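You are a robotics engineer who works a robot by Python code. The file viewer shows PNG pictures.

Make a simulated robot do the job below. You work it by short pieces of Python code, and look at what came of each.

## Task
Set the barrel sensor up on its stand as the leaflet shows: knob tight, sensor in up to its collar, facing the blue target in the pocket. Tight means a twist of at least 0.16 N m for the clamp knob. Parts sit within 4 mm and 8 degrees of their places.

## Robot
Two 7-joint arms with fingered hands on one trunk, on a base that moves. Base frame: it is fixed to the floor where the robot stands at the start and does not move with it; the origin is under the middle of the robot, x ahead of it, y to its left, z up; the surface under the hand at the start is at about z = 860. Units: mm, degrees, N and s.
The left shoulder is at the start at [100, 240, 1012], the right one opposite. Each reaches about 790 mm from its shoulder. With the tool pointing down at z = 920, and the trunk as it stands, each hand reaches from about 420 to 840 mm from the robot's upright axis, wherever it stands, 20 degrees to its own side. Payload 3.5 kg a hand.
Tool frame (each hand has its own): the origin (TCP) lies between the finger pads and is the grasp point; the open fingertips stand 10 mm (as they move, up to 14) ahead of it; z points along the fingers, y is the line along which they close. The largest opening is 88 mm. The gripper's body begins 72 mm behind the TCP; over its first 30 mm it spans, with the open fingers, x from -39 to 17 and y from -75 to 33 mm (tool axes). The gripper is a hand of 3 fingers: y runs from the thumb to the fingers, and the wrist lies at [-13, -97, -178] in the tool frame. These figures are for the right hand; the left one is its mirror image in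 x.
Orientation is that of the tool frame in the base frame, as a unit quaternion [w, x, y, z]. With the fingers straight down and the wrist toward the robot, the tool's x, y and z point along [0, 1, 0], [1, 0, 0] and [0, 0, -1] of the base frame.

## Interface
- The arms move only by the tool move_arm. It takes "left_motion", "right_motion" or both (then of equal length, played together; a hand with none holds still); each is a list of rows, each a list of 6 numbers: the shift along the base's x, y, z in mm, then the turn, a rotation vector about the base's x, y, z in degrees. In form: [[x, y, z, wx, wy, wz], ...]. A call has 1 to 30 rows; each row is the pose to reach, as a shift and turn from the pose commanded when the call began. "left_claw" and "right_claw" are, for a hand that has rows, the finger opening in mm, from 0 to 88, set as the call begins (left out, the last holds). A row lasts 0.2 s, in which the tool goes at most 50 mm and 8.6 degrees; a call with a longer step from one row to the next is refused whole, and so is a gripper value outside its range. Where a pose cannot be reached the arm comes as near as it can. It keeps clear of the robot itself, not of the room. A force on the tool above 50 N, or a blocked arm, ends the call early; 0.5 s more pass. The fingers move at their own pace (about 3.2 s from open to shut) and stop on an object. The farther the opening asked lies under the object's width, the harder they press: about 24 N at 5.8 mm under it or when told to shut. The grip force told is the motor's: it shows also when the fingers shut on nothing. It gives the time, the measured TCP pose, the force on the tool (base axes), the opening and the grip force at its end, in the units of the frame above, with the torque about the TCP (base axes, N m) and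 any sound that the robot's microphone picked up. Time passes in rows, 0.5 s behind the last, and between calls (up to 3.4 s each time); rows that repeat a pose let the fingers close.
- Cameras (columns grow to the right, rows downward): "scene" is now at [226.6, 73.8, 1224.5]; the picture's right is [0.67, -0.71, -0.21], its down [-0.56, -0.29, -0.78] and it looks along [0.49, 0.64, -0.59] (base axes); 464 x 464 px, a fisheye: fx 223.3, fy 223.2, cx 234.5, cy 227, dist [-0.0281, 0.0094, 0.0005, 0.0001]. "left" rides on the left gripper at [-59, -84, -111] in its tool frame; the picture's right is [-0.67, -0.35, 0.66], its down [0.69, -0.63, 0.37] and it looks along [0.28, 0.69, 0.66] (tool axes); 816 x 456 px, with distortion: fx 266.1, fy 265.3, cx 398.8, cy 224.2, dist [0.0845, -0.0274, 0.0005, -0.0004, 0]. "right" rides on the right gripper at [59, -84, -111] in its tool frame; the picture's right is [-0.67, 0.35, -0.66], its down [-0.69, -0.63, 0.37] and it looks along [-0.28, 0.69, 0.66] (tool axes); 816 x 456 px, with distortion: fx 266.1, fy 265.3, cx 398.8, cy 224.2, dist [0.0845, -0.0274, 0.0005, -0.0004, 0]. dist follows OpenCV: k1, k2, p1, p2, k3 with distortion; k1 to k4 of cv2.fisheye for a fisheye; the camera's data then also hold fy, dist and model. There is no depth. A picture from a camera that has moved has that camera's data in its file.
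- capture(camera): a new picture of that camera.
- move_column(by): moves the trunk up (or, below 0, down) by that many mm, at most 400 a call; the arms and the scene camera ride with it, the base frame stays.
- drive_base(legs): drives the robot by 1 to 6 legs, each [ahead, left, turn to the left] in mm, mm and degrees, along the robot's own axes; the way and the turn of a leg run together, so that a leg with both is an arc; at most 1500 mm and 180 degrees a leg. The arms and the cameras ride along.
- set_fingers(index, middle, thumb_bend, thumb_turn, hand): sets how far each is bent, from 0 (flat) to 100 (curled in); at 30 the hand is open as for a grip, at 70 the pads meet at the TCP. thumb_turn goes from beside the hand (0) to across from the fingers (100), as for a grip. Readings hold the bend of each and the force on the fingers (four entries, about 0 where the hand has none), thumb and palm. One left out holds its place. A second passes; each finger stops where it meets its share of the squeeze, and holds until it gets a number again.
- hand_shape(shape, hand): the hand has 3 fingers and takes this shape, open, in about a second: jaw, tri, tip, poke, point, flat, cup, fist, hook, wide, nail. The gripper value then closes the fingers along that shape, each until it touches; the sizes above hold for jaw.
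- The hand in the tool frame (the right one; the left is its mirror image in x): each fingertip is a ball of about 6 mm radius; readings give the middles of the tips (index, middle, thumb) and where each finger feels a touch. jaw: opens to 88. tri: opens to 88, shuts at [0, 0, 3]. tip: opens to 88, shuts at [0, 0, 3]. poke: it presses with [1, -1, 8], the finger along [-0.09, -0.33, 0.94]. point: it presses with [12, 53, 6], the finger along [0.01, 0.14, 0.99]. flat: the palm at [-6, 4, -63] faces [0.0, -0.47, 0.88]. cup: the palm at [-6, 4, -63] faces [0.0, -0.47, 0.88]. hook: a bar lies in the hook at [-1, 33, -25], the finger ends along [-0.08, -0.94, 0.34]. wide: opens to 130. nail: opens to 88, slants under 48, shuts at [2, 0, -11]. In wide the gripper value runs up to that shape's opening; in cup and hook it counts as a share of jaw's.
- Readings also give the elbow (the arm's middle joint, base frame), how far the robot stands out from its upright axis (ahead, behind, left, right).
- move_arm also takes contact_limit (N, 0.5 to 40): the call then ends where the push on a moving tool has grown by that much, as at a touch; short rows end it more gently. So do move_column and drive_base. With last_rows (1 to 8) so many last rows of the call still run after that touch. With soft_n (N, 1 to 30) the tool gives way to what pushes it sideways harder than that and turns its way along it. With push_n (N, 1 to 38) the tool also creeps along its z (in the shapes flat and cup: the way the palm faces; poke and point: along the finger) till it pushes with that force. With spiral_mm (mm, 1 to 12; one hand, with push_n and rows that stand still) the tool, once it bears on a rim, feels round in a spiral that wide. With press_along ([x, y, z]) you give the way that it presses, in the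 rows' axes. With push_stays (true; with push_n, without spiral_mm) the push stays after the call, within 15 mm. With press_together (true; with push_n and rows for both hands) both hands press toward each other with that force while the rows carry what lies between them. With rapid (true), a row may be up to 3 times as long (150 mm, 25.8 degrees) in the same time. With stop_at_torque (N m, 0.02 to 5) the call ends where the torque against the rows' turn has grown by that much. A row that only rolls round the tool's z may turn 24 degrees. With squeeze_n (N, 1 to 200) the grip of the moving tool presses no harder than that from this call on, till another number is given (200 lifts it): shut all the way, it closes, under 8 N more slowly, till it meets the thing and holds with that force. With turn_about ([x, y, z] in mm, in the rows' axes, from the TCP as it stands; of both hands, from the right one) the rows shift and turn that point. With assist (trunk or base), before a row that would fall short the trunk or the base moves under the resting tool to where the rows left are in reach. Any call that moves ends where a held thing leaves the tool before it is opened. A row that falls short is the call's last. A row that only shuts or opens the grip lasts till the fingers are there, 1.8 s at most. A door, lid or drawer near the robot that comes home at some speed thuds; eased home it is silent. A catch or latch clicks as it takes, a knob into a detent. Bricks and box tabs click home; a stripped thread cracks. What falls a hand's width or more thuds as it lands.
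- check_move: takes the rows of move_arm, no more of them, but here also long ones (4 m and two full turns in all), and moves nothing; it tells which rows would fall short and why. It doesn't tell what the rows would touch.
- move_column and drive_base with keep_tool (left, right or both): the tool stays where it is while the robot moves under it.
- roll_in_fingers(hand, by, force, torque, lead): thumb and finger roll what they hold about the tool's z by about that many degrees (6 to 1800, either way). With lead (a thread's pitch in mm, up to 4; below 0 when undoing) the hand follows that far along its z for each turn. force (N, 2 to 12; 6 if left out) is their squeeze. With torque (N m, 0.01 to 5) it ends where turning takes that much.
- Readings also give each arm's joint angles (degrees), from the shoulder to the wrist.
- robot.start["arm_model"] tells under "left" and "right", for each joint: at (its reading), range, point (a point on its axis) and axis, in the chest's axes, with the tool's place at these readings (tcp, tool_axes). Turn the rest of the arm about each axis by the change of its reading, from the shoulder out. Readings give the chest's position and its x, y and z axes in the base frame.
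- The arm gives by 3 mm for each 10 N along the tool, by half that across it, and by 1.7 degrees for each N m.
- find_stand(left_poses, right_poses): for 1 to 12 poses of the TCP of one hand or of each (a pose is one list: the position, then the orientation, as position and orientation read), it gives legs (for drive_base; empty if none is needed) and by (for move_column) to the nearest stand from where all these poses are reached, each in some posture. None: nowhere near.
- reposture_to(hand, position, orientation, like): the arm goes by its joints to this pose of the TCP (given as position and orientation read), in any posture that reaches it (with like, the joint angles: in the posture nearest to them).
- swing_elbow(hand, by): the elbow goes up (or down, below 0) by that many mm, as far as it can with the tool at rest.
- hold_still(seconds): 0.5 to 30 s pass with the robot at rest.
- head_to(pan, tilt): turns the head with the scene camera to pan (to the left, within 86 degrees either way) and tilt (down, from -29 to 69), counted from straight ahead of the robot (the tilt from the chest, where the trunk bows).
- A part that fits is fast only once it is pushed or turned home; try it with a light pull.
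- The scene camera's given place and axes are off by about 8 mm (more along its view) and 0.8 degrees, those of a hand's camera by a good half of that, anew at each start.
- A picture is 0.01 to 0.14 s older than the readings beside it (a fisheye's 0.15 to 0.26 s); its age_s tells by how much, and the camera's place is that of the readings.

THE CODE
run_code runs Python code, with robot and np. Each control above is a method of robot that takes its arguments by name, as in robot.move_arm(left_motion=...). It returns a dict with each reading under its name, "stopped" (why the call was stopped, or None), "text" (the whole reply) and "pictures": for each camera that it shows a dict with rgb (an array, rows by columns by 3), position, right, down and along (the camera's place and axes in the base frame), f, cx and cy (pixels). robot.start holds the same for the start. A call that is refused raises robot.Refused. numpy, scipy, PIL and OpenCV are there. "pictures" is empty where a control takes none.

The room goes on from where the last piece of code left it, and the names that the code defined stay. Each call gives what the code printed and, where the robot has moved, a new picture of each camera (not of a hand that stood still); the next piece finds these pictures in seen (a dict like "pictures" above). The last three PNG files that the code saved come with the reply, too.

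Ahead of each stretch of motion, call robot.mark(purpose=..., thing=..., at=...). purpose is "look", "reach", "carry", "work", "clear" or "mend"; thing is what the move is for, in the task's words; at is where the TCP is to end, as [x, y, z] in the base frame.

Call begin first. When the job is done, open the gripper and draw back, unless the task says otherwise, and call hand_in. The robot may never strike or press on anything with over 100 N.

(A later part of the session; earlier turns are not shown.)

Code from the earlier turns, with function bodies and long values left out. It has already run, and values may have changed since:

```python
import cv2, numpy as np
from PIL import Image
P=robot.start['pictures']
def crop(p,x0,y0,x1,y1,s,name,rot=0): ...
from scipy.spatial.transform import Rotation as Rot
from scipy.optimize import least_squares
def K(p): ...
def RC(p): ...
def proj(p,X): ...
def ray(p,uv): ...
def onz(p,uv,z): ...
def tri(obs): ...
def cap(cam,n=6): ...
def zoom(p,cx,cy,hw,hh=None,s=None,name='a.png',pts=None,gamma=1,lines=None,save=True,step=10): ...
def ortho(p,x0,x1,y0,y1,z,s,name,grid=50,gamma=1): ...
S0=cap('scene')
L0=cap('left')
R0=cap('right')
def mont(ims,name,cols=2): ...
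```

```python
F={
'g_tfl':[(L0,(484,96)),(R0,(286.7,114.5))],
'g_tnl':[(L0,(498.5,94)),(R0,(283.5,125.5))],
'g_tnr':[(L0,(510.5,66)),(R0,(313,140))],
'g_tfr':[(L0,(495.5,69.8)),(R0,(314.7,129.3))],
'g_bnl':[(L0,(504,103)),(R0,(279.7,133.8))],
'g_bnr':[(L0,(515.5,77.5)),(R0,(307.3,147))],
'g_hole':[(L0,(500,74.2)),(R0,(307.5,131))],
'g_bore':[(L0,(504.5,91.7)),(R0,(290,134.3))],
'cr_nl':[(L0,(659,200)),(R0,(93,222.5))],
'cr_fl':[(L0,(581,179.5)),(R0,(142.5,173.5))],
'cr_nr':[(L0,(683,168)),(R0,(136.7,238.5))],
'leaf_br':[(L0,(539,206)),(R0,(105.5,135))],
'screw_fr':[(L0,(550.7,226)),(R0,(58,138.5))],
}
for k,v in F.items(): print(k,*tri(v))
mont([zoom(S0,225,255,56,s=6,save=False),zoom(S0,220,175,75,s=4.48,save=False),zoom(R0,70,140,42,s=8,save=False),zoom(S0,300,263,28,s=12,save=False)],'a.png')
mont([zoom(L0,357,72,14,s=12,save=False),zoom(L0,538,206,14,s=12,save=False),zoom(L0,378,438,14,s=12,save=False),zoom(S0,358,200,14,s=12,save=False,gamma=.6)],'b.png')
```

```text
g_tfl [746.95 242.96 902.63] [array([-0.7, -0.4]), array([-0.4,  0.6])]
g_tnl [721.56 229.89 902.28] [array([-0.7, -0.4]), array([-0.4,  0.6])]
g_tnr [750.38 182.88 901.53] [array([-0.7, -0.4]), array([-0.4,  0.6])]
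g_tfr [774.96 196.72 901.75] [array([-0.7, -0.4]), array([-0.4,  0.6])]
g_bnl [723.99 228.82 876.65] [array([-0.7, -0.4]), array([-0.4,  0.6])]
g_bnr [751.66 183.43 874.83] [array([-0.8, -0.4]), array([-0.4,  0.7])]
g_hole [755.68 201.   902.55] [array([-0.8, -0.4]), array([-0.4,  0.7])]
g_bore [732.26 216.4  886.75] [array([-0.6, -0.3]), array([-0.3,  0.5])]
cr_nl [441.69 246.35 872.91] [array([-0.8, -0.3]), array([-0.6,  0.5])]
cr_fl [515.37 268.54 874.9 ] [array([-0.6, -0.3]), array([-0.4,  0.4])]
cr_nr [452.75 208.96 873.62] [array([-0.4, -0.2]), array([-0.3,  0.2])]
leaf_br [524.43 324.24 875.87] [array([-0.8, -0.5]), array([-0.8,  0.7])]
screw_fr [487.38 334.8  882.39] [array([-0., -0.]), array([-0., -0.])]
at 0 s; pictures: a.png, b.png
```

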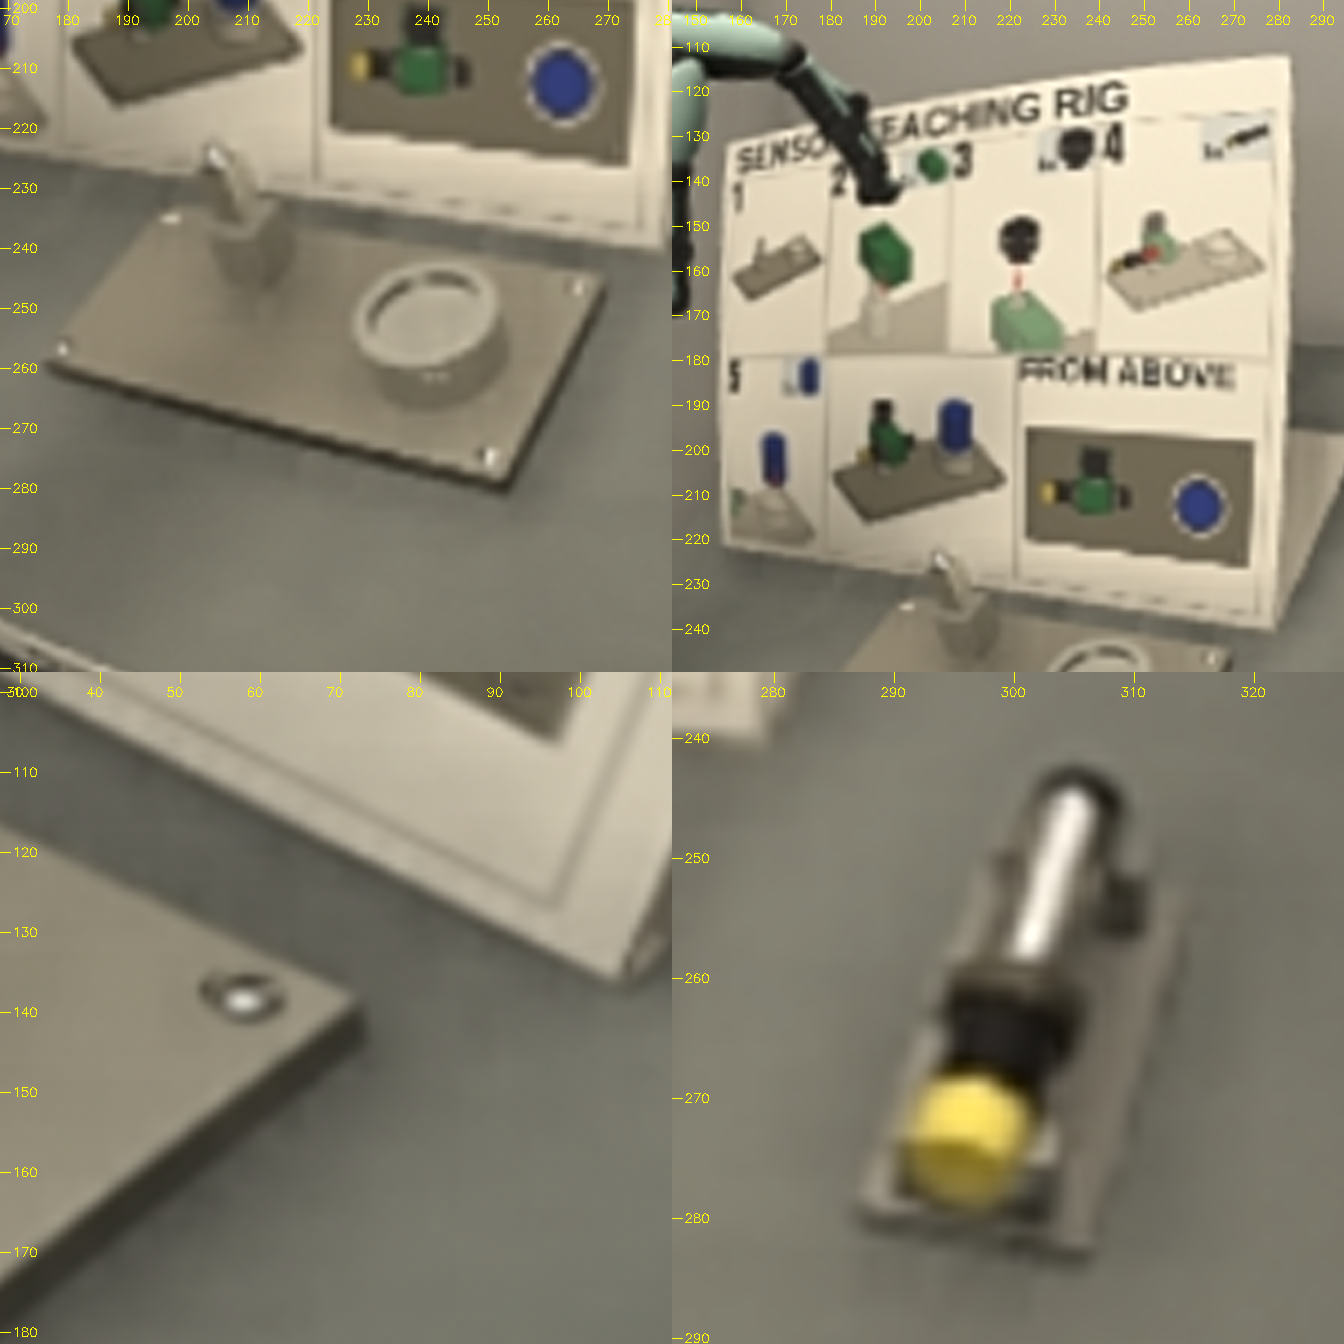

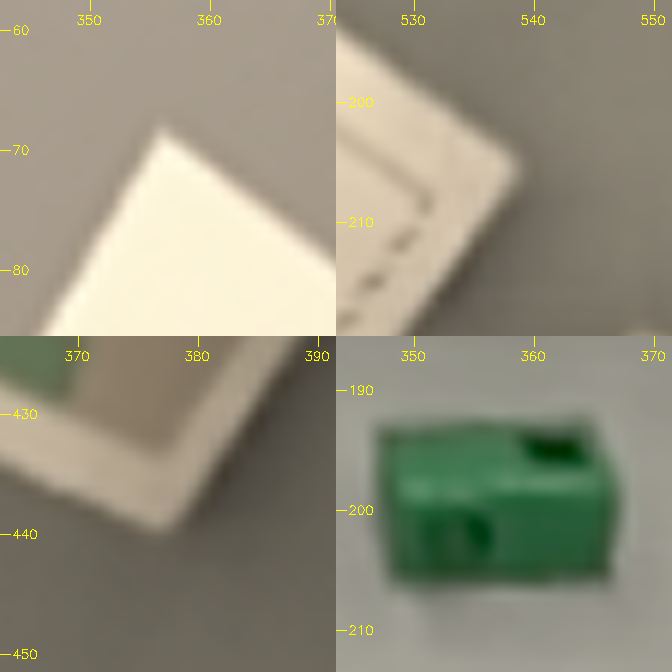

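```python
S0['cam']='scene';L0['cam']='left';R0['cam']='right'
F['leaf_br'].append((S0,(278.8,240.2)))
F['screw_fr']=[(L0,(550.7,226)),(R0,(57.7,137.8)),(S0,(265,246.4))]
F['screw_nr']=[(L0,(628.8,258.8)),(S0,(250.2,274.8))]
F['screw_nl']=[(L0,(522.3,402.3)),(S0,(179.2,256.8))]
F['screw_fl']=[(L0,(467,344.2)),(S0,(196.8,235))]
F['leaf_tr']=[(L0,(356,67.8)),(S0,(282.3,111.8))]
F['leaf_bl']=[(L0,(377.5,440)),(S0,(155.5,221))]
F['pocket']=[(L0,(567.2,264)),(S0,(239.7,251.6))]
F['sh_nr']=[(L0,(509,312)),(S0,(211.3,238.8))]
F['stud']=[(L0,(481.3,308.7)),(S0,(203.8,223.3))]
F['leaf_blue']=[(L0,(487.3,209)),(S0,(262.3,212.3)),(R0,(72,65.5))]
F['leaf_pl_br']=[(L0,(517,204)),(S0,(273.3,226.2)),(R0,(97.3,106.5))]
F['g_hole'].append((S0,(361.7,194.8)))
F['g_bore'].append((S0,(353.6,202.3)))
F['cr_nl'].append((S0,(286.8,279.5)));F['cr_nr'].append((S0,(306.3,282.5)))
def corr(p,e):
    q=dict(p); R=RC(p).T # cam->base
    q['position']=p['position']+R@e[:3]
    R2=R@Rot.from_rotvec(np.radians(e[3:6])).as_matrix()
    q['right'],q['down'],q['along']=R2.T
    return q
cams=['scene','left','right']
def ba(F,zc={},sz=4):
    keys=list(F); X0=np.array([tri(F[k])[0] for k in keys])
    def res(v):
        E={c:v[6*i:6*i+6] for i,c in enumerate(cams)}; X=v[18:].reshape(-1,3); r=[]
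        for k,x in zip(keys,X):
            for p,uv in F[k]: r+=list((proj(corr(p,E[p['cam']]),x)-uv)/0.5)
            if k in zc: r.append((x[2]-zc[k])/sz)
        r+=list(E['scene']/[4,4,6,.46,.46,.46])+list(E['left']/[2.4,2.4,3.5,.28,.28,.28])+list(E['right']/[2.4,2.4,3.5,.28,.28,.28])
        return np.array(r)
    s=least_squares(res,np.r_[np.zeros(18),X0.ravel()],loss='soft_l1',f_scale=2)
    E={c:s.x[6*i:6*i+6] for i,c in enumerate(cams)}
    X=dict(zip(keys,s.x[18:].reshape(-1,3)))
    return E,X,s
for zc in [{}, {'g_bnl':860}]:
    E,X,s=ba(F,zc)
    print(E,s.cost)
    for k in F: print(k,X[k],[np.round(proj(corr(p,E[p['cam']]),X[k])-uv,1).tolist() for p,uv in F[k]])
```

```text
{'scene': array([ 0.16,  0.84,  9.01,  0.03, -0.26,  0.42]), 'left': array([-0.65, -0.12, -1.5 , -0.  , -0.07, -0.18]), 'right': array([ 0.43,  0.69,  0.07, -0.14,  0.13, -0.01])} 8.847186511663107
g_tfl [751.23 241.76 899.95] [[0.0, 0.0], [0.0, -0.0]]
g_tnl [725.37 228.55 899.82] [[0.0, 0.0], [0.0, -0.0]]
g_tnr [754.37 181.14 899.26] [[0.0, 0.0], [0.0, -0.0]]
g_tfr [779.43 195.1  899.26] [[0.0, 0.0], [0.0, -0.1]]
g_bnl [727.91 227.42 873.87] [[0.0, 0.0], [0.0, -0.0]]
g_bnr [755.72 181.64 872.23] [[-0.1, -0.0], [-0.0, 0.1]]
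g_hole [760.3  199.24 899.76] [[-0.0, -0.0], [0.1, 0.1], [-0.3, -0.0]]
g_bore [736.39 214.84 884.18] [[0.0, -0.0], [0.2, -0.1], [-0.2, 0.2]]
cr_nl [442.51 244.88 871.17] [[-0.1, -0.1], [-0.1, 0.1], [0.2, -0.0]]
cr_fl [516.96 267.31 872.62] [[0.0, 0.0], [0.0, -0.0]]
cr_nr [453.59 207.47 872.58] [[0.2, 0.1], [0.1, -0.4], [-0.0, 0.2]]
leaf_br [526.47 323.5  872.85] [[-0.3, -0.3], [-0.2, 0.4], [-0.0, -0.0]]
screw_fr [488.76 334.4  880.31] [[0.2, 0.2], [0.2, -0.2], [-0.2, -0.1]]
screw_nr [410.07 310.53 879.01] [[0.0, 0.1], [0.2, -0.2]]
screw_nl [355.45 494.21 878.95] [[-0.0, -0.0], [-0.1, 0.0]]
screw_fl [434.71 518.03 879.49] [[0.0, 0.1], [0.1, -0.1]]
leaf_tr [ 663.89  363.44 1132.56] [[0.1, 0.1], [0.1, -0.3]]
leaf_bl [407.43 716.76 878.09] [[0.0, 0.1], [0.2, -0.1]]
pocket [433.38 355.56 901.07] [[-0.0, -0.1], [-0.2, 0.2]]
sh_nr [427.14 439.56 905.29] [[-0.0, -0.2], [-0.3, 0.2]]
stud [433.97 454.58 942.62] [[0.1, 0.3], [0.5, -0.4]]
leaf_blue [540.52 373.35 927.2 ] [[0.2, 0.1], [-0.2, -0.0], [0.2, -0.2]]
leaf_pl_br [535.34 341.79 899.66] [[-0.5, -0.6], [-0.0, 0.5], [-0.3, 0.3]]
{'scene': array([ 1.26,  2.19,  7.3 , -0.16, -0.23,  0.5 ]), 'left': array([-1.1 ,  1.26,  0.14, -0.13, -0.15, -0.11]), 'right': array([ 1.14,  1.19,  0.99, -0.24,  0.22, -0.02])} 10.160300958161187
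g_tfl [761.05 242.22 890.52] [[0.0, 0.0], [0.0, -0.0]]
g_tnl [734.51 228.74 890.49] [[0.0, 0.0], [0.0, -0.0]]
g_tnr [764.37 180.28 889.67] [[0.0, 0.0], [0.0, -0.0]]
g_tfr [790.09 194.53 889.58] [[0.0, 0.0], [0.0, -0.0]]
g_bnl [737.81 227.56 863.18] [[-0.0, 0.1], [0.1, 0.1]]
g_bnr [765.93 180.77 861.87] [[-0.1, -0.0], [-0.1, 0.1]]
g_hole [770.4  198.79 890.26] [[-0.1, -0.0], [0.1, 0.1], [-0.3, 0.0]]
g_bore [745.92 214.73 874.37] [[0.0, -0.0], [0.2, -0.1], [-0.3, 0.2]]
cr_nl [445.18 245.43 862.47] [[-0.1, -0.1], [-0.1, 0.1], [0.2, -0.1]]
cr_fl [521.2  268.29 863.61] [[0.0, 0.0], [0.0, -0.0]]
cr_nr [456.49 207.34 863.83] [[0.2, 0.1], [0.1, -0.4], [-0.1, 0.2]]
leaf_br [530.98 325.57 863.74] [[-0.3, -0.3], [-0.2, 0.3], [0.0, 0.0]]
screw_fr [492.45 336.64 871.53] [[0.2, 0.2], [0.1, -0.2], [-0.1, -0.1]]
screw_nr [412.03 312.28 870.73] [[0.0, 0.2], [0.3, -0.2]]
screw_nl [356.21 499.46 870.76] [[-0.0, -0.0], [-0.1, 0.0]]
screw_fl [437.21 524.11 870.71] [[0.0, 0.1], [0.1, -0.1]]
leaf_tr [ 670.73  365.85 1128.92] [[0.1, 0.1], [0.1, -0.3]]
leaf_bl [409.55 728.65 868.17] [[0.0, 0.0], [0.1, -0.1]]
pocket [435.75 358.12 893.26] [[-0.0, -0.1], [-0.2, 0.1]]
sh_nr [429.39 443.74 897.5 ] [[-0.0, -0.1], [-0.3, 0.2]]
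stud [436.35 458.94 935.65] [[0.1, 0.3], [0.5, -0.4]]
leaf_blue [545.28 376.32 919.32] [[0.2, 0.1], [-0.2, 0.0], [0.1, -0.2]]
leaf_pl_br [540.   344.18 891.18] [[-0.6, -0.6], [0.0, 0.5], [-0.3, 0.3]]
at 0 s; pictures: none, as the robot has not moved
```

```python
Sc,Lc,Rc=corr(S0,E['scene']),corr(L0,E['left']),corr(R0,E['right'])
TH=16.7
U=np.array([np.cos(np.radians(TH)),np.sin(np.radians(TH)),0]);V=np.array([-U[1],U[0],0]);Z=np.array([0,0,1.])
uv_=lambda X:np.array([X@U,X@V,X[2]])
print('corner',uv_(onz(Sc,(101,267),861)), 'knob',onz(Sc,(135.3,265.2),883),onz(Sc,(137.5,269.5),861))
print('target',tri([(Rc,(250.5,62)),(Sc,(319.5,179.3))]))
def Rdown(h):
    h=np.radians(h); y=np.array([np.cos(h),np.sin(h),0]); z=np.array([0,0,-1.]); return np.array([np.cross(y,z),y,z]).T
def quat(R):
    q=Rot.from_matrix(R).as_quat(); return [float(q[3]),float(q[0]),float(q[1]),float(q[2])]
def Rq(q): return Rot.from_quat([q[1],q[2],q[3],q[0]]).as_matrix()
def pose(p,h): return [float(a) for a in p]+quat(Rdown(h))
ps={'bp':pose((767,204,878),31.5),'bpl':pose((430,457,915),106.7),'bpl2':pose((430,457,975),106.7),'sp':pose((468,232,882),106.7),'spl':pose((385,528,912),16.7),'spl2':pose((398,483,912),16.7),'tp':pose((775,338,895),45),'tpl':pose((436,358,925),60)}
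ks={'kp':pose((258,582,878),20),'kpl':pose((436,459,945),10)}
def show(r): print({k:v for k,v in r.items() if k not in('pictures',)})
show(robot.find_stand(right_poses=list(ps.values()),left_poses=list(ks.values())))
show(robot.find_stand(left_poses=list(ps.values())+list(ks.values())))
for k,v in {**ps,**ks}.items(): print(k,robot.find_stand(left_poses=[v])['text'],'|',robot.find_stand(right_poses=[v])['text'])
zoom(S0,232,232,232,s=3,name='a.png',gamma=.7,step=20)
```

```text
corner [368.01 639.01 861.  ] knob [258.24 572.14 883.  ] [256.81 581.9  861.  ]
target (array([774.28, 335.54, 905.12]), [array([0.8, 0.7]), array([-0.5, -0.1])])
{'stopped': None, 'text': 'legs: [[150.0, 150.0, 0.0], [0.0, 0.0, 60.0]]\nby: 200.0', 'legs': [[150.0, 150.0, 0.0], [0.0, 0.0, 60.0]], 'by': 200.0}
{'stopped': None, 'text': 'legs: [[75.0, 0.0, 0.0], [0.0, 0.0, -15.0]]\nby: -100.0', 'legs': [[75.0, 0.0, 0.0], [0.0, 0.0, -15.0]], 'by': -100.0}
bp legs: [[150.0, 0.0, 0.0]]
by: 0.0 | legs: [[150.0, 150.0, 0.0]]
by: 0.0
bpl legs: []
by: 0.0 | legs: [[75.0, 225.0, 0.0]]
by: 0.0
bpl2 legs: []
by: 0.0 | legs: [[75.0, 225.0, 0.0]]
by: 0.0
sp legs: []
by: 0.0 | legs: [[75.0, 75.0, 0.0]]
by: 0.0
spl legs: []
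by: 0.0 | legs: [[0.0, 225.0, 0.0], [0.0, 0.0, 15.0]]
by: 0.0
spl2 legs: []
by: 0.0 | legs: [[0.0, 300.0, 0.0]]
by: 0.0
tp legs: [[150.0, 0.0, 0.0]]
by: 0.0 | legs: [[75.0, 225.0, 0.0], [0.0, 0.0, 30.0]]
by: 0.0
tpl legs: []
by: 0.0 | legs: [[0.0, 150.0, 0.0]]
by: 0.0
kp legs: []
by: 0.0 | legs: [[-75.0, 375.0, 0.0]]
by: 0.0
kpl legs: []
by: 0.0 | legs: [[0.0, 300.0, 0.0]]
by: 0.0
at 0 s; pictures: scene, a.png
```

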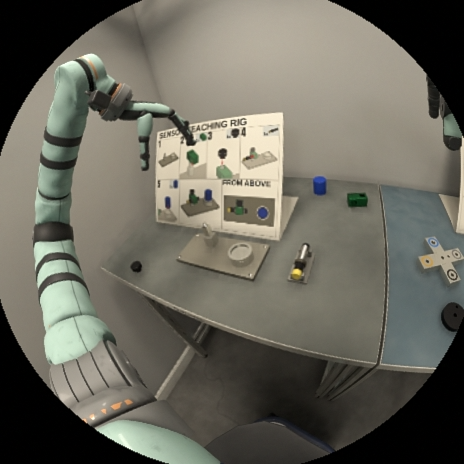

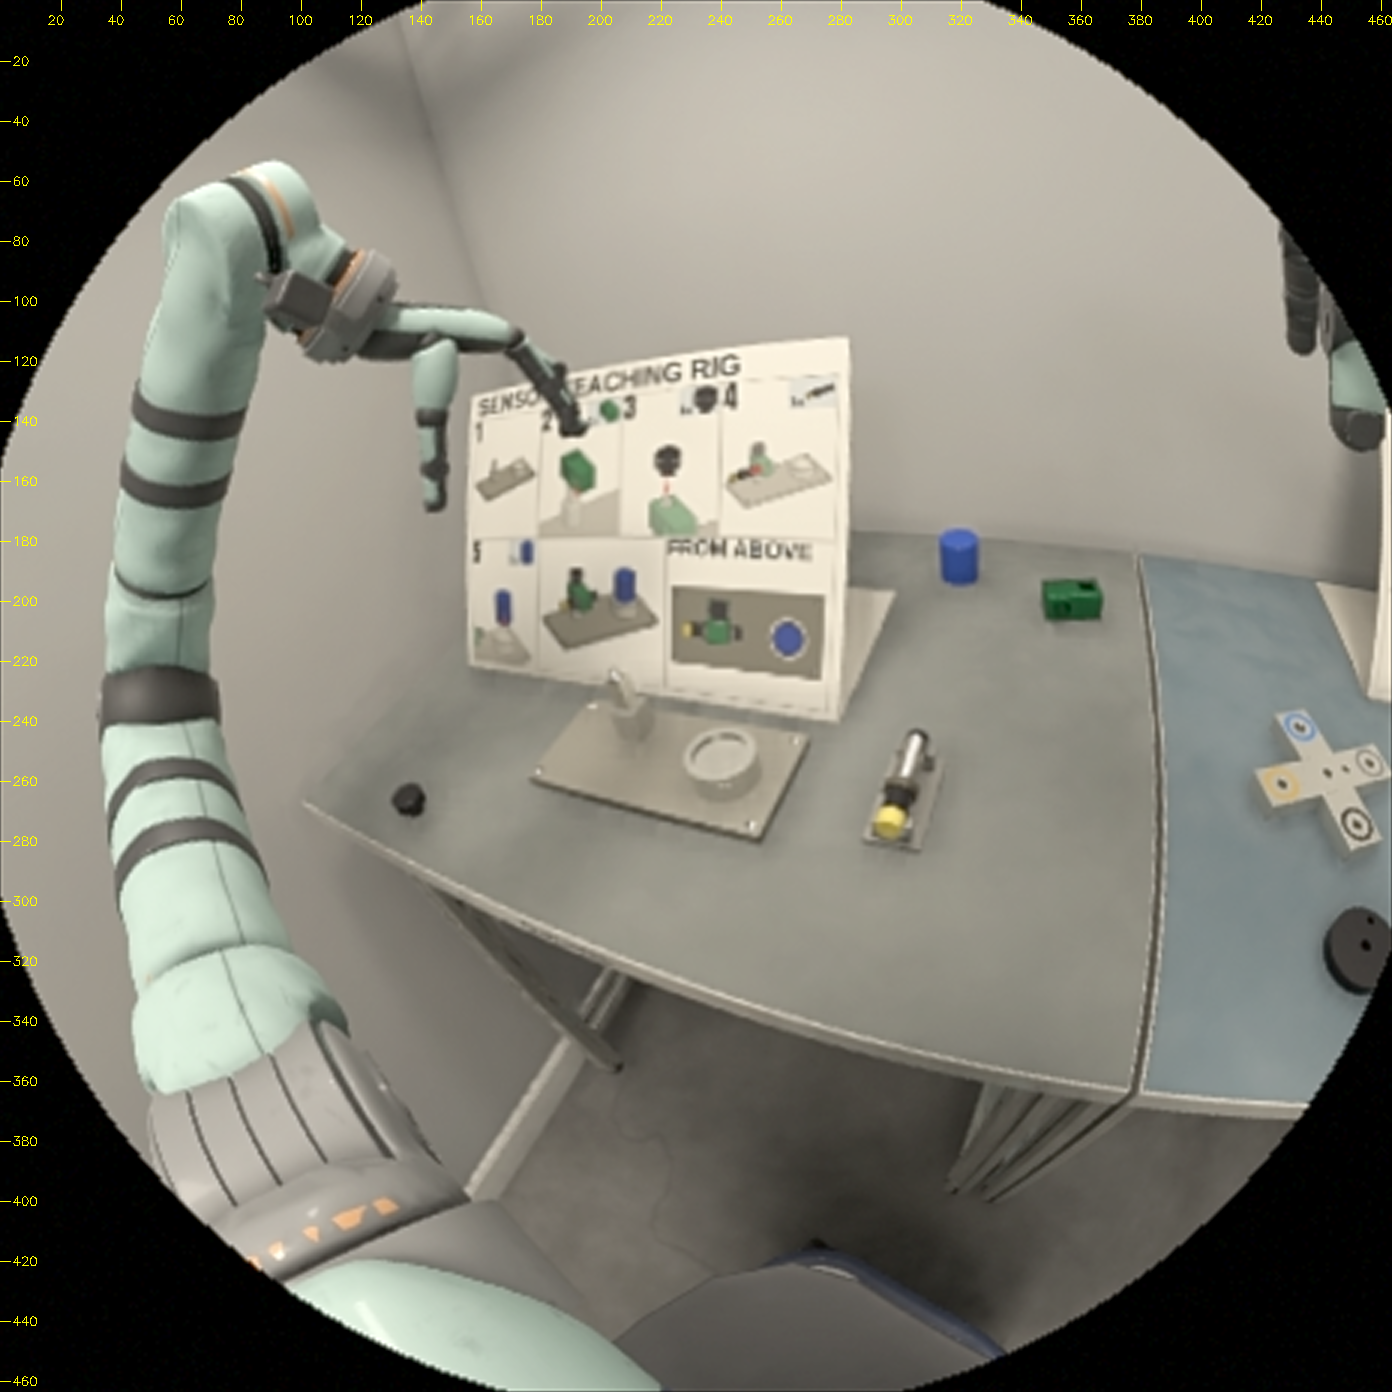

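```python
AM=robot.start['arm_model']
def fk(q,chest_p,chest_R,hand='left'):
    m=AM[hand]; R=np.eye(3); t=np.zeros(3); pts=[]
    for i in range(7):
        p=np.array(m['point'][i]); a=np.array(m['axis'][i]); pts.append(R@p+t)
        Ri=Rot.from_rotvec(a*np.radians(q[i]-m['at'][i])).as_matrix()
        t=R@(p-Ri@p)+t; R=R@Ri
    tcp=R@np.array(m['tcp'])+t; Rt=R@np.array(m['tool_axes']).T
    return chest_R@tcp+chest_p,chest_R@Rt,np.array(pts)@chest_R.T+chest_p
st=robot.start
cp0=np.array(st['chest position']);cR0=np.array(st['chest axes']).T
print(fk(st['left_joint angles'],cp0,cR0))
def ik(q0,p,R,cp,cR):
    rg=np.array(AM['left']['range'])
    def res(q):
        a,b,_=fk(q,cp,cR); return np.r_[a-p,np.degrees(Rot.from_matrix(b@R.T).as_rotvec())*3,(q-q0)*0.02]
    s=least_squares(res,np.clip(q0,rg[:,0]+.1,rg[:,1]-.1),bounds=(rg[:,0],rg[:,1])); return s.x,np.linalg.norm(s.fun[:6])
LB=X['leaf_br'];LT=X['leaf_tr'];LL=X['leaf_bl']
leafpts=np.array([LB+(LT-LB)*a+(LL-LB)*b for a in np.linspace(0,1,31) for b in np.linspace(0,1,43)])
def leafd(pts):
    seg=np.vstack([np.linspace(pts[i],pts[j],15) for i,j in[(1,3),(3,5),(5,6)]])
    return np.min(np.linalg.norm(seg[:,None]-leafpts[None],axis=2))
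def sim(leg,way):
    Rz=Rot.from_euler('z',leg[2],degrees=True).as_matrix(); cp=Rz@cp0+[leg[0],leg[1],0]; cR=Rz@cR0
    q=np.array(st['left_joint angles']); p,R,_=fk(q,cp,cR); h=leg[2]
    for n,p2,h2 in way:
        dm=1e9;em=0
        for a in np.linspace(0,1,9)[1:]:
            q,e=ik(q,p+(np.array(p2)-p)*a,Rdown(h+(h2-h)*a),cp,cR); pts=fk(q,cp,cR)[2]; dm=min(dm,leafd(pts));em=max(e,em)
        p=np.array(p2,float);h=h2; print(n,q.round(),'err %.1f leaf %.0f'%(em,dm),'elbow',pts[3].round())
way=[('b0',(740,200,980),31),('bp',(767,204,878),31.5),('b1',(560,250,990),60),('b2',(430,457,975),106.7),('bpl',(430,457,915),106.7),('k0',(400,480,1000),100),('kp',(258,582,878),60),('k1',(436,459,990),30),('kpl',(436,459,945),30),('s0',(460,240,990),106),('sp',(468,232,882),106.7),('s1',(385,528,990),16.7),('spl',(398,483,912),16.7),('t0',(560,280,1000),30),('t1',(750,300,980),45),('tp',(775,338,895),45),('t2',(600,260,980),45),('tpl',(436,358,925),45)]
for leg in [(50,0,-12),(0,0,-20),(70,-40,-5)]:
    print(leg);sim(leg,way)
print(robot.check_move(left_motion=[[340,-224,-148,0,0,31]])['text'])
print('leg',onz(Sc,(318,397),0),onz(Sc,(329,400),0),'base',onz(Sc,(272,414),200),onz(Sc,(272,414),100))
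```

```text
(array([ 395.72,  422.87, 1131.93]), array([[-0.,  1.,  0.],
       [ 1.,  0.,  0.],
       [ 0.,  0., -1.]]), array([[  99.57,  172.88, 1012.06],
       [  99.49,  240.28, 1012.07],
       [ 105.06,  328.83, 1029.59],
       [ 134.87,  529.61, 1093.1 ],
       [ 191.14,  517.17, 1169.75],
       [ 298.38,  435.24, 1309.59],
       [ 331.59,  435.31, 1265.67]]))
(50, 0, -12)
b0 [-40. 147.  60.  80. 114. -87. 105.] err 0.0 leaf 148 elbow [ 419.  330. 1177.]
bp [-66. 147.  81.  78.  95. -83. 109.] err 4.9 leaf 123 elbow [ 447.  341. 1104.]
b1 [ -28.  126.   66.  119.  142. -137.  172.] err 0.0 leaf 133 elbow [ 354.  420. 1167.]
b2 [  61.  147.  -49.  128.  139. -116.  167.] err 0.0 leaf 178 elbow [ 175.  425. 1222.]
bpl [  61.  142.  -58.  133.  128. -109.  172.] err 0.0 leaf 151 elbow [ 195.  442. 1206.]
k0 [  94.  147.  -65.  130.  146. -143.  171.] err 0.0 leaf 160 elbow [ 131.  464. 1149.]
kp [  24.  147. -102.  127.   -1.  -21.  172.] err 104.6 leaf 149 elbow [ 241.  402. 1244.]
k1 [ 145.  147.  -90.  129.  131. -138.   97.] err 133.4 leaf 175 elbow [ 165.  496. 1015.]
kpl [ 124.  147.  -90.  132.  115. -111.   87.] err 38.9 leaf 178 elbow [ 138.  490. 1062.]
s0 [  27.  147.    1.  127.  164. -108.  172.] err 56.1 leaf 198 elbow [ 257.  371. 1264.]
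sp [  4. 147.   6. 129. 151. -87. 172.] err 55.8 leaf 167 elbow [ 322.  352. 1251.]
s1 [ 154.  147.  -87.  106.  155. -164.   85.] err 60.6 leaf 181 elbow [181. 497. 998.]
spl [106. 147. -90. 123. 118. -90.  56.] err 77.4 leaf 142 elbow [ 129.  479. 1108.]
t0 [ 122.  112.  -80.  132.  122. -119.  126.] err 59.4 leaf 161 elbow [ 309.  475. 1126.]
t1 [ 114.   84.  -84.   85.  106. -110.  117.] err 0.0 leaf 101 elbow [ 434.  396. 1123.]
tp [103.  83. -85.  81.  95. -93. 110.] err 0.0 leaf 46 elbow [ 439.  402. 1090.]
t2 [ 122.   99.  -86.  124.  124. -128.  149.] err 0.0 leaf 61 elbow [ 370.  443. 1136.]
tpl [ 74. 147. -56. 144. 117. -83. 111.] err 32.0 leaf 166 elbow [ 152.  441. 1197.]
(0, 0, -20)
b0 [-35. 142.  47.  73. 116. -82.  97.] err 0.0 leaf 166 elbow [ 400.  301. 1178.]
bp [-51. 147.  48.  69. 109. -67.  98.] err 0.0 leaf 156 elbow [ 429.  282. 1138.]
b1 [   1.  121.   31.  116.  137. -132.  163.] err 0.0 leaf 161 elbow [ 330.  403. 1164.]
b2 [  69.  147.  -62.  122.  137. -121.  166.] err 0.0 leaf 178 elbow [ 169.  418. 1204.]
bpl [  71.  143.  -72.  126.  126. -112.  169.] err 0.0 leaf 151 elbow [ 184.  430. 1189.]
k0 [  97.  147.  -73.  121.  145. -150.  172.] err 10.4 leaf 160 elbow [ 144.  454. 1136.]
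kp [-49. 147. -88. 127.  89.  82.  57.] err 100.0 leaf 144 elbow [ 401.  327. 1155.]
k1 [-59. 147. -93.  98.  30. 164.  19.] err 116.9 leaf 216 elbow [ 410.  329. 1134.]
kpl [-13. 147. -90. 108.  58.  91.  52.] err 116.9 leaf 175 elbow [ 337.  335. 1224.]
s0 [  28.  147.  -10.  121.  163. -111.  172.] err 225.4 leaf 143 elbow [ 255.  344. 1261.]
sp [  6. 147.  -5. 124. 150. -88. 172.] err 45.6 leaf 176 elbow [ 315.  317. 1250.]
s1 [ 152.  147.  -83.   94.  149. -164.   77.] err 70.1 leaf 187 elbow [ 192.  474. 1004.]
spl [ 90. 147. -90. 109. 125. -77.  40.] err 87.8 leaf 123 elbow [ 147.  450. 1147.]
t0 [ 120.  120.  -81.  126.  117. -116.  118.] err 71.9 leaf 146 elbow [ 284.  453. 1115.]
t1 [ 113.   90.  -87.   77.  103. -105.  109.] err 0.0 leaf 101 elbow [ 416.  364. 1120.]
tp [102.  88. -89.  71.  95. -86. 101.] err 0.0 leaf 57 elbow [ 424.  366. 1092.]
t2 [ 117.  107.  -84.  119.  119. -125.  141.] err 0.0 leaf 70 elbow [ 344.  423. 1125.]
tpl [ 119.  147.  -90.  144.  114. -117.  123.] err 15.4 leaf 166 elbow [ 151.  471. 1074.]
(70, -40, -5)
b0 [-58. 147.  90.  80. 105. -97. 105.] err 4.9 leaf 150 elbow [ 417.  339. 1133.]
bp [-66. 147.  82.  83.  91. -77. 105.] err 20.5 leaf 125 elbow [ 423.  346. 1104.]
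b1 [ -37.  128.   75.  118.  137. -134.  165.] err 6.3 leaf 136 elbow [ 335.  407. 1163.]
b2 [  58.  141.  -44.  125.  137. -117.  164.] err 0.0 leaf 178 elbow [ 170.  413. 1212.]
bpl [  58.  136.  -52.  129.  126. -110.  168.] err 0.0 leaf 151 elbow [ 186.  428. 1195.]
k0 [  72.  147.  -54.  126.  133. -117.  150.] err 0.0 leaf 160 elbow [ 119.  409. 1200.]
kp [-30. 147. -90. 121.  82.  79.  49.] err 89.0 leaf 171 elbow [ 344.  372. 1197.]
k1 [ 151.  147.  -97.  127. -149.  128.  172.] err 110.1 leaf 214 elbow [138. 469. 999.]
kpl [ 154.  147. -106.  127. -153.  128.  172.] err 28.9 leaf 190 elbow [145. 469. 991.]
s0 [ 161.  126. -109.  124. -164.  164.  172.] err 246.4 leaf 204 elbow [ 225.  479. 1068.]
sp [ 170.  147. -124.  128. -164.  164.  172.] err 262.8 leaf 172 elbow [187. 468. 962.]
s1 [ 146.  147.  -90.  106. -139.  129.  140.] err 216.8 leaf 197 elbow [ 125.  467. 1013.]
spl [101. 147. -91. 118. -99.  74. 172.] err 51.1 leaf 163 elbow [  90.  442. 1118.]
t0 [ 170.  118. -120.  118. -135.  127.  172.] err 118.4 leaf 177 elbow [ 254.  472. 1096.]
t1 [ 107.   61.  -56.   45. -164.  131.  172.] err 127.7 leaf 66 elbow [ 479.  315. 1093.]
tp [ 108.   43.  -46.    2. -164.  101.  172.] err 75.5 leaf 59 elbow [ 509.  232. 1080.]
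t2 [ 121.   37. -100.    2. -164.  162.  142.] err 170.3 leaf 90 elbow [ 506.  184. 1113.]
tpl [ 106.   68. -147.    2.  -98.  164.  107.] err 264.7 leaf 5 elbow [ 453.  365. 1061.]
every row is in reach
left fingertips at the last pose, as now bent (base frame): [[783.0, 220.0, 981.0], [776.0, 233.0, 980.0], [695.0, 173.0, 982.0]]
leg [417.24  56.55   0.  ] [431.19  -2.53   0.  ] base [218.21 171.08 200.  ] [217.07 180.32 100.  ]
at 0 s; pictures: scene
```

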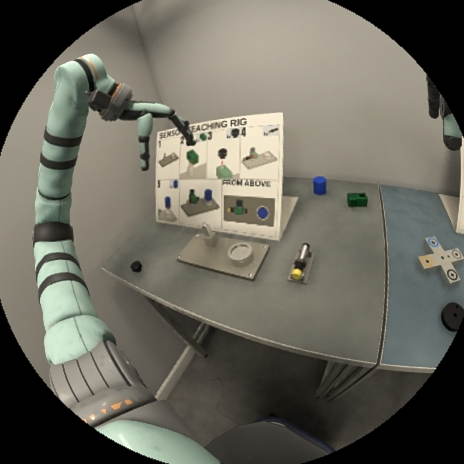

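```python
p0=np.array(st['left_position'])
def chk(leg,way):
    Rz=Rot.from_euler('z',leg[2],degrees=True).as_matrix(); rows=[]
    for n,p,h in way:
        pp=Rz.T@(np.array(p,float)-[leg[0],leg[1],0]); rows.append([*map(float,pp-p0),0,0,float(h-leg[2])])
    t=robot.check_move(left_motion=rows)['text']
    print(leg,t.split('left fingertips')[0])
print([(i+1,w[0]) for i,w in enumerate(way)])
for leg in [(0,0,0),(50,0,0),(50,-50,0),(50,0,-12),(0,0,-20),(70,-40,-5),(100,-100,10)]:
    chk(leg,way)
```

```text
[(1, 'b0'), (2, 'bp'), (3, 'b1'), (4, 'b2'), (5, 'bpl'), (6, 'k0'), (7, 'kp'), (8, 'k1'), (9, 'kpl'), (10, 's0'), (11, 'sp'), (12, 's1'), (13, 'spl'), (14, 't0'), (15, 't1'), (16, 'tp'), (17, 't2'), (18, 'tpl')]
(0, 0, 0) left hand would fall short: row 4, 5, 6, 7, 8, 10, 11, 12 (row 4: joint 1, 3, 7 at its end (1 is at the shoulder); short by 80.0 mm and 16.0 degrees; another posture of the arm reaches the last pose; with assist the robot looks for a place from which the rows are in reach)

(50, 0, 0) left hand would fall short: row 4, 5, 6, 7, 8, 10, 11, 12, 13, 18 (row 4: joint 1, 7 at its end (1 is at the shoulder); short by 141.0 mm and 27.0 degrees; another posture of the arm reaches the last pose; with assist the robot looks for a place from which the rows are in reach)

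(50, -50, 0) left hand would fall short: row 4, 5, 6, 7, 8, 10, 11, 12, 13, 18 (row 4: joint 1, 7 at its end (1 is at the shoulder); short by 127.0 mm and 24.0 degrees; another posture of the arm reaches the last pose; with assist the robot looks for a place from which the rows are in reach)

(50, 0, -12) left hand would fall short: row 4, 5, 6, 7, 8, 9, 10, 11, 12, 13, 14, 18 (row 4: joint 1, 7 at its end (1 is at the shoulder); short by 230.0 mm and 44.0 degrees; the last pose is in reach with the trunk moved by -100.0 mm; with assist the robot looks for a place from which the rows are in reach)

(0, 0, -20) left hand would fall short: row 6, 7, 8, 9, 10, 11, 12, 13, 14, 18 (row 6: joint 2, 7 at its end (1 is at the shoulder); short by 46.0 mm and 3.0 degrees; the last pose is in reach with the trunk moved by -50.0 mm; with assist the robot looks for a place from which the rows are in reach)

(70, -40, -5) left hand would fall short: row 4, 5, 6, 7, 8, 9, 10, 11, 12, 13, 14, 18 (row 4: joint 1, 7 at its end (1 is at the shoulder); short by 194.0 mm and 37.0 degrees; the last pose is in reach with the trunk moved by -50.0 mm; with assist the robot looks for a place from which the rows are in reach)

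(100, -100, 10) left hand would fall short: row 4, 5, 6, 7, 8, 10, 11, 12 (row 4: joint 1, 7 at its end (1 is at the shoulder); short by 56.0 mm and 11.0 degrees; another posture of the arm reaches the last pose; with assist the robot looks for a place from which the rows are in reach)
at 0 s; pictures: scene
```

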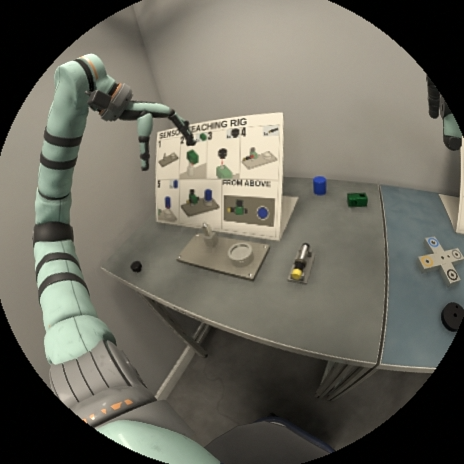

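```python
import time
def rotm(a,t):
    x,y,z=a;c=np.cos(t);s=np.sin(t);Kx=np.array([[0,-z,y],[z,0,-x],[-y,x,0]]); return np.eye(3)+s*Kx+(1-c)*Kx@Kx
MD={h:{k:np.array(v,float) for k,v in AM[h].items()} for h in AM}
for h in MD: MD[h]['axis']/=np.linalg.norm(MD[h]['axis'],axis=1)[:,None]
def fkj(q,cp,cR,hand='left'):
    m=MD[hand];R=cR.copy();t=cp.copy();pts=[];ax=[]
    for i in range(7):
        p=m['point'][i];a=m['axis'][i];pts.append(R@p+t);ax.append(R@a)
        Ri=rotm(a,np.radians(q[i]-m['at'][i]));t=R@(p-Ri@p)+t;R=R@Ri
    tcp=R@m['tcp']+t;pts=np.array(pts);ax=np.array(ax)
    J=np.vstack([np.cross(ax,tcp-pts).T,ax.T*150])*np.pi/180
    return tcp,R@m['tool_axes'].T,pts,J
def ik2(q,p,R,cp,cR,hand='left',it=60,center=0.0):
    rg=MD[hand]['range'];q=np.array(q,float)
    for k in range(it):
        a,b,pts,J=fkj(q,cp,cR,hand)
        e=np.r_[p-a,Rot.from_matrix(R@b.T).as_rotvec()*150]
        if np.linalg.norm(e)<.3 and (center==0 or k>it-10): break
        Jp=J.T@np.linalg.inv(J@J.T+0.02*np.eye(6));dq=Jp@e
        if center and k<it-10:
            g=np.maximum(0,40-(q-rg[:,0]))-np.maximum(0,40-(rg[:,1]-q)); g[3]=0; dq+=(np.eye(7)-Jp@J)@g*center
        dq*=min(1,20/max(1e-9,np.abs(dq).max())); q=np.clip(q+dq,rg[:,0],rg[:,1])
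    return q,np.linalg.norm(e),pts
rng=np.random.default_rng(0)
def sols(p,h,cp,cR,hand='left',n=25):
    rg=MD[hand]['range'];out=[]
    for i in range(n):
        q,e,pts=ik2(rng.uniform(rg[:,0],rg[:,1]),np.array(p,float),Rdown(h),cp,cR,hand,center=.3)
        if e<1:
            mg=np.minimum(q-rg[:,0],rg[:,1]-q); out.append((np.delete(mg,3).min(),q,pts))
    out.sort(key=lambda a:-a[0]); return out
def chest(leg,dz=0,pitch=None,dx=0):
    Rz=Rot.from_euler('z',leg[2],degrees=True).as_matrix()
    R=cR0 if pitch is None else Rot.from_euler('y',pitch,degrees=True).as_matrix()
    return Rz@(cp0+[dx+4,0,dz-3])+[leg[0],leg[1],0],Rz@R
key=[('bp',(767,204,878),31.5),('bpl',(430,457,940),106.7),('kp',(258,582,878),60),('kpl',(436,459,945),30),('sp',(468,232,882),106.7),('spl',(392,503,912),16.7),('tp',(775,338,895),25),('tpl',(436,358,925),45)]
t=time.time()
cp,cR=chest((0,0,0))
for n,p,h in key:
    o=sols(p,h,cp,cR); seen_=set()
    print(n,len(o))
    for m,q,pts in o:
        k=(q[1]>107,q[5]>0,q[2]>0)
        if k in seen_: continue
        seen_.add(k); print('   %.0f'%m,q.round(),'elbow',pts[3].round(),'leaf %.0f'%leafd(pts))
print(time.time()-t)
```

```text
bp 14
   59 [  96.   36.  -50.   51.   71. -102.   93.] elbow [ 425.  291. 1004.] leaf 130
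   42 [ 118.   41. -105.   52. -119.   76. -128.] elbow [ 420.  284. 1095.] leaf 151
   33 [  88.   10.   13.   51.   14. -109.   69.] elbow [418. 200. 940.] leaf 166
   0 [109.  -9.  83.  52.  78.  79. 172.] elbow [ 402.  104. 1003.] leaf 191
bpl 17
   25 [ 83.   2.  53. 117.  37. 137. 143.] elbow [399. 185. 895.] leaf 163
   23 [  86.   -0.   57.  117.  -47. -130.   61.] elbow [401. 171. 906.] leaf 163
   6 [ 141.  103. -117.  117. -158.  151. -104.] elbow [ 199.  507. 1135.] leaf 163
   5 [   5.  141.    3.  112.  139. -106.  167.] elbow [ 190.  429. 1229.] leaf 163
kp 12
   40 [ 94.  32.  98. 134.  82. 124.  58.] elbow [413. 328. 982.] leaf 155
   40 [130.  40. 106. 134. -42. -78. -76.] elbow [ 387.  317. 1163.] leaf 267
kpl 14
   42 [ -24.   91.   60.  124.  105. -103.   91.] elbow [  96.  541. 1046.] leaf 206
   27 [110.   4.  84. 130.  71. 125.  63.] elbow [ 423.  162. 1027.] leaf 206
   19 [ 111.  128.  -85.  130. -126.   84. -143.] elbow [  76.  519. 1110.] leaf 206
   17 [ 85. 130. -64. 129. 103. -73.  82.] elbow [  71.  503. 1148.] leaf 206
sp 6
   36 [ 132.   62. -110.  114. -118.  128.  -51.] elbow [ 360.  371. 1168.] leaf 210
   10 [ 133.   62. -112.  114.  154. -127. -140.] elbow [ 359.  369. 1171.] leaf 210
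spl 18
   43 [-23.  73.  62. 124. 105. -98.  60.] elbow [ 37. 534. 974.] leaf 214
   6 [101. 141. -89. 128. 104. -58.  47.] elbow [  10.  495. 1117.] leaf 214
   1 [ -42.   78.   71.  124. -125.   83. -171.] elbow [  18.  532. 1029.] leaf 214
tp 9
   53 [  87.   30.    5.   47.   35. -102.   53.] elbow [418. 298. 961.] leaf 47
   52 [111.  54. -95.  48. 102. -70.  68.] elbow [ 399.  358. 1082.] leaf 41
   22 [ 113.   54. -100.   48. -112.   68. -150.] elbow [ 399.  355. 1089.] leaf 42
   20 [101.   9.  68.  48. 100.  86. 152.] elbow [428. 200. 993.] leaf 61
tpl 16
   35 [ -26.  112.   57.  134.  111. -110.  136.] elbow [ 168.  513. 1121.] leaf 220
   30 [  19.  117.   11.  136. -133.  103. -110.] elbow [ 163.  505. 1144.] leaf 220
   22 [  91.  109.  -60.  141. -142.  113. -116.] elbow [ 174.  518. 1116.] leaf 220
   7 [  86.  -16.   54.  140.  -15. -140.   15.] elbow [368.  97. 898.] leaf 220
   6 [ 89. -17.  57. 141.  60. 135.  90.] elbow [367.  88. 908.] leaf 220
5.78680419921875
at 0 s; pictures: none, as the robot has not moved
```

```python
keyR=[('bp',(767,204,878),31.5),('bpl',(430,457,940),106.7),('sp',(468,232,882),106.7),('spl',(388,518,912),16.7),('tp',(775,338,895),55),('tpl',(436,358,925),80)]
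keyL=[('kp',(258,582,878),20),('kpl',(436,459,945),40),('kpl',(436,459,945),-30)]
def report(leg,**kw):
    cp,cR=chest(leg,**kw); print('====',leg,kw)
    for hand,ky in (('right',keyR),('left',keyL)):
      for n,p,h in ky:
        o=sols(p,h,cp,cR,hand); seen_=set()
        for m,q,pts in o:
            k=(q[5]>0)
            if k in seen_: continue
            seen_.add(k); print(n,'   %.0f'%m,q.round(),'elbow',pts[3].round(),'v %.0f leaf %.0f'%(pts[3]@V,leafd(pts)))
report((40,30,50))
print(fkj(st['right_joint angles'],cp0,cR0,'right')[:3])
```

```text
==== (40, 30, 50) {}
bp    68 [ 48.  79. -12.  97.  88. -95.  70.] elbow [ 589. -113.  975.] v -278 leaf 216
bp    30 [ 115.   97. -105.   99. -120.   59. -142.] elbow [ 576. -114. 1114.] v -275 leaf 216
bpl    57 [ 91.  44. -41.  96. 107. -96.  39.] elbow [564. 127. 993.] v -41 leaf 139
bpl    16 [  87.   39.  -34.   96. -140.  104.  156.] elbow [554. 137. 970.] v -28 leaf 135
sp    47 [ 43.  69.  -4. 135. 117. -98.  36.] elbow [581. -99. 923.] v -262 leaf 193
sp    26 [  43.   56.    2.  135. -136.  116.  146.] elbow [567. -67. 873.] v -227 leaf 193
spl    37 [ 133.   22. -100.   75. -126.  104. -101.] elbow [ 425.  228. 1152.] v 96 leaf 214
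spl    31 [ 137.   21. -107.   75.  122.  -98.  141.] elbow [ 412.  226. 1168.] v 98 leaf 214
tp    72 [ 74.  60. -23.  71.  87. -92.  38.] elbow [597.  19. 968.] v -154 leaf 135
tp    38 [ 85.  15.  50.  71. 125. 120. 104.] elbow [494. 188. 921.] v 38 leaf 125
tpl    45 [  78.   51.  -31.  125.  104. -119.   85.] elbow [584.  66. 956.] v -104 leaf 181
tpl    33 [ 125.   72.  -92.  126. -120.   65. -139.] elbow [ 576.   16. 1150.] v -150 leaf 181
kp    40 [ 124.   81. -107.  116.   95.  -46.   50.] elbow [-113.  554. 1138.] v 563 leaf 290
kp    18 [ 124.   81. -106.  117. -110.   46. -154.] elbow [-113.  555. 1137.] v 564 leaf 290
kpl    57 [ 113.   39.  -69.   95.   97. -102.  103.] elbow [  98.  533. 1087.] v 482 leaf 205
kpl    40 [ 130.   42.  -92.   95. -124.   80. -126.] elbow [  88.  510. 1162.] v 463 leaf 205
kpl    49 [  92.   28.  -33.   79.  115. -107.   16.] elbow [111. 526. 977.] v 472 leaf 179
kpl    40 [  95.   32.  -40.   79. -124.  100.  132.] elbow [102. 535. 995.] v 484 leaf 179
(array([ 423.39,   48.75, 1189.97]), array([[ 0.,  1.,  0.],
       [ 1., -0.,  0.],
       [ 0.,  0., -1.]]), array([[  99.57, -173.12, 1012.01],
       [ 116.21, -228.96, 1045.83],
       [ 164.66, -240.66, 1121.23],
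       [ 279.89, -239.4 , 1300.1 ],
       [ 305.23, -154.92, 1337.97],
       [ 326.52,   35.95, 1367.76],
       [ 359.63,   36.02, 1323.86]]))
at 0 s; pictures: none, as the robot has not moved
```

```python
def chk2(hand,way):
    p0=np.array(st[hand+'_position']);rows=[]
    for n,p,h,leg in way:
        Rz=Rot.from_euler('z',leg[2],degrees=True).as_matrix()
        pp=Rz.T@(np.array(p,float)-[leg[0],leg[1],0]); rows.append([*map(float,pp-p0),0,0,float(h-leg[2])])
    t=robot.check_move(**{hand+'_motion':rows})['text']
    print(hand,way[-1][3],t.split(hand+' fingertips')[0])
for leg in [(44,20,50),(55,28,55),(60,50,50),(60,30,45)]:
    leg=np.array(leg,float)
    wr=[('a',(560,60,1050),25,leg*0),('a',(560,60,1050),25,leg*.5),('a',(560,60,1050),25,leg)]+[(n,p,h,leg) for n,p,h in [('b0',(750,195,960),31),('bp',(767,204,878),31.5),('b1',(560,210,990),60),('b2',(430,457,975),106.7),('bpl',(430,457,912),106.7),('k0',(430,457,990),106),('s0',(460,232,990),106),('sp',(468,232,882),106.7),('s0',(440,300,990),80),('s1',(385,528,980),16.7),('s1',(385,528,912),16.7),('spl',(398,483,912),16.7),('spl',(398,483,1000),16.7),('t0',(560,240,1000),45),('t1',(760,310,960),55),('tp',(775,338,895),55),('t2',(600,240,980),70),('tpl',(436,358,925),80)]]
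    chk2('right',wr)
    wl=[('a',(265,570,1000),20,leg*0),('a',(265,570,1000),20,leg*.5),('a',(265,570,1000),20,leg)]+[(n,p,h,leg) for n,p,h in [('kp',(258,582,878),20),('k1',(436,459,990),40),('kpl',(436,459,945),40),('kpl',(436,459,945),-30),('kpl',(436,459,945),60),('kpl',(265,570,1050),20)]]
    chk2('left',wl)
```

```text
right [44. 20. 50.] right hand would fall short: row 7, 8, 9, 10, 11, 18, 19 (row 7: joint 7 at its end (1 is at the shoulder); short by 74.0 mm and 13.0 degrees; another posture of the arm reaches the last pose; with assist the robot looks for a place from which the rows are in reach)

left [44. 20. 50.] left hand would fall short: row 5, 6, 9 (row 5: the arm would meet the other arm; short by 61.0 mm and 5.0 degrees; another posture of the arm reaches the last pose; with assist the robot looks for a place from which the rows are in reach)

right [55. 28. 55.] right hand would fall short: row 7, 8, 9, 10, 11, 19 (row 7: joint 7 at its end (1 is at the shoulder); short by 47.0 mm and 8.0 degrees; another posture of the arm reaches the last pose; with assist the robot looks for a place from which the rows are in reach)

left [55. 28. 55.] left hand would fall short: row 5, 9 (row 5: the arm would meet the other arm; short by 76.0 mm and 6.0 degrees; another posture of the arm reaches the last pose; with assist the robot looks for a place from which the rows are in reach)

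right [60. 50. 50.] right hand would fall short: row 7, 8, 9, 10, 11, 19 (row 7: joint 7 at its end (1 is at the shoulder); short by 49.0 mm and 8.0 degrees; another posture of the arm reaches the last pose; with assist the robot looks for a place from which the rows are in reach)

left [60. 50. 50.] left hand would fall short: row 5, 6, 9 (row 5: the arm would meet the other arm; short by 75.0 mm and 6.0 degrees; another posture of the arm reaches the last pose; with assist the robot looks for a place from which the rows are in reach)

right [60. 30. 45.] right hand would fall short: row 7, 8, 9, 10, 11, 13, 18, 19 (row 7: joint 7 at its end (1 is at the shoulder); short by 65.0 mm and 11.0 degrees; another posture of the arm reaches the last pose; with assist the robot looks for a place from which the rows are in reach)

left [60. 30. 45.] left hand would fall short: row 5, 9 (row 5: the arm would meet the other arm; short by 42.0 mm and 3.0 degrees; another posture of the arm reaches the last pose; with assist the robot looks for a place from which the rows are in reach)
at 0 s; pictures: scene
```

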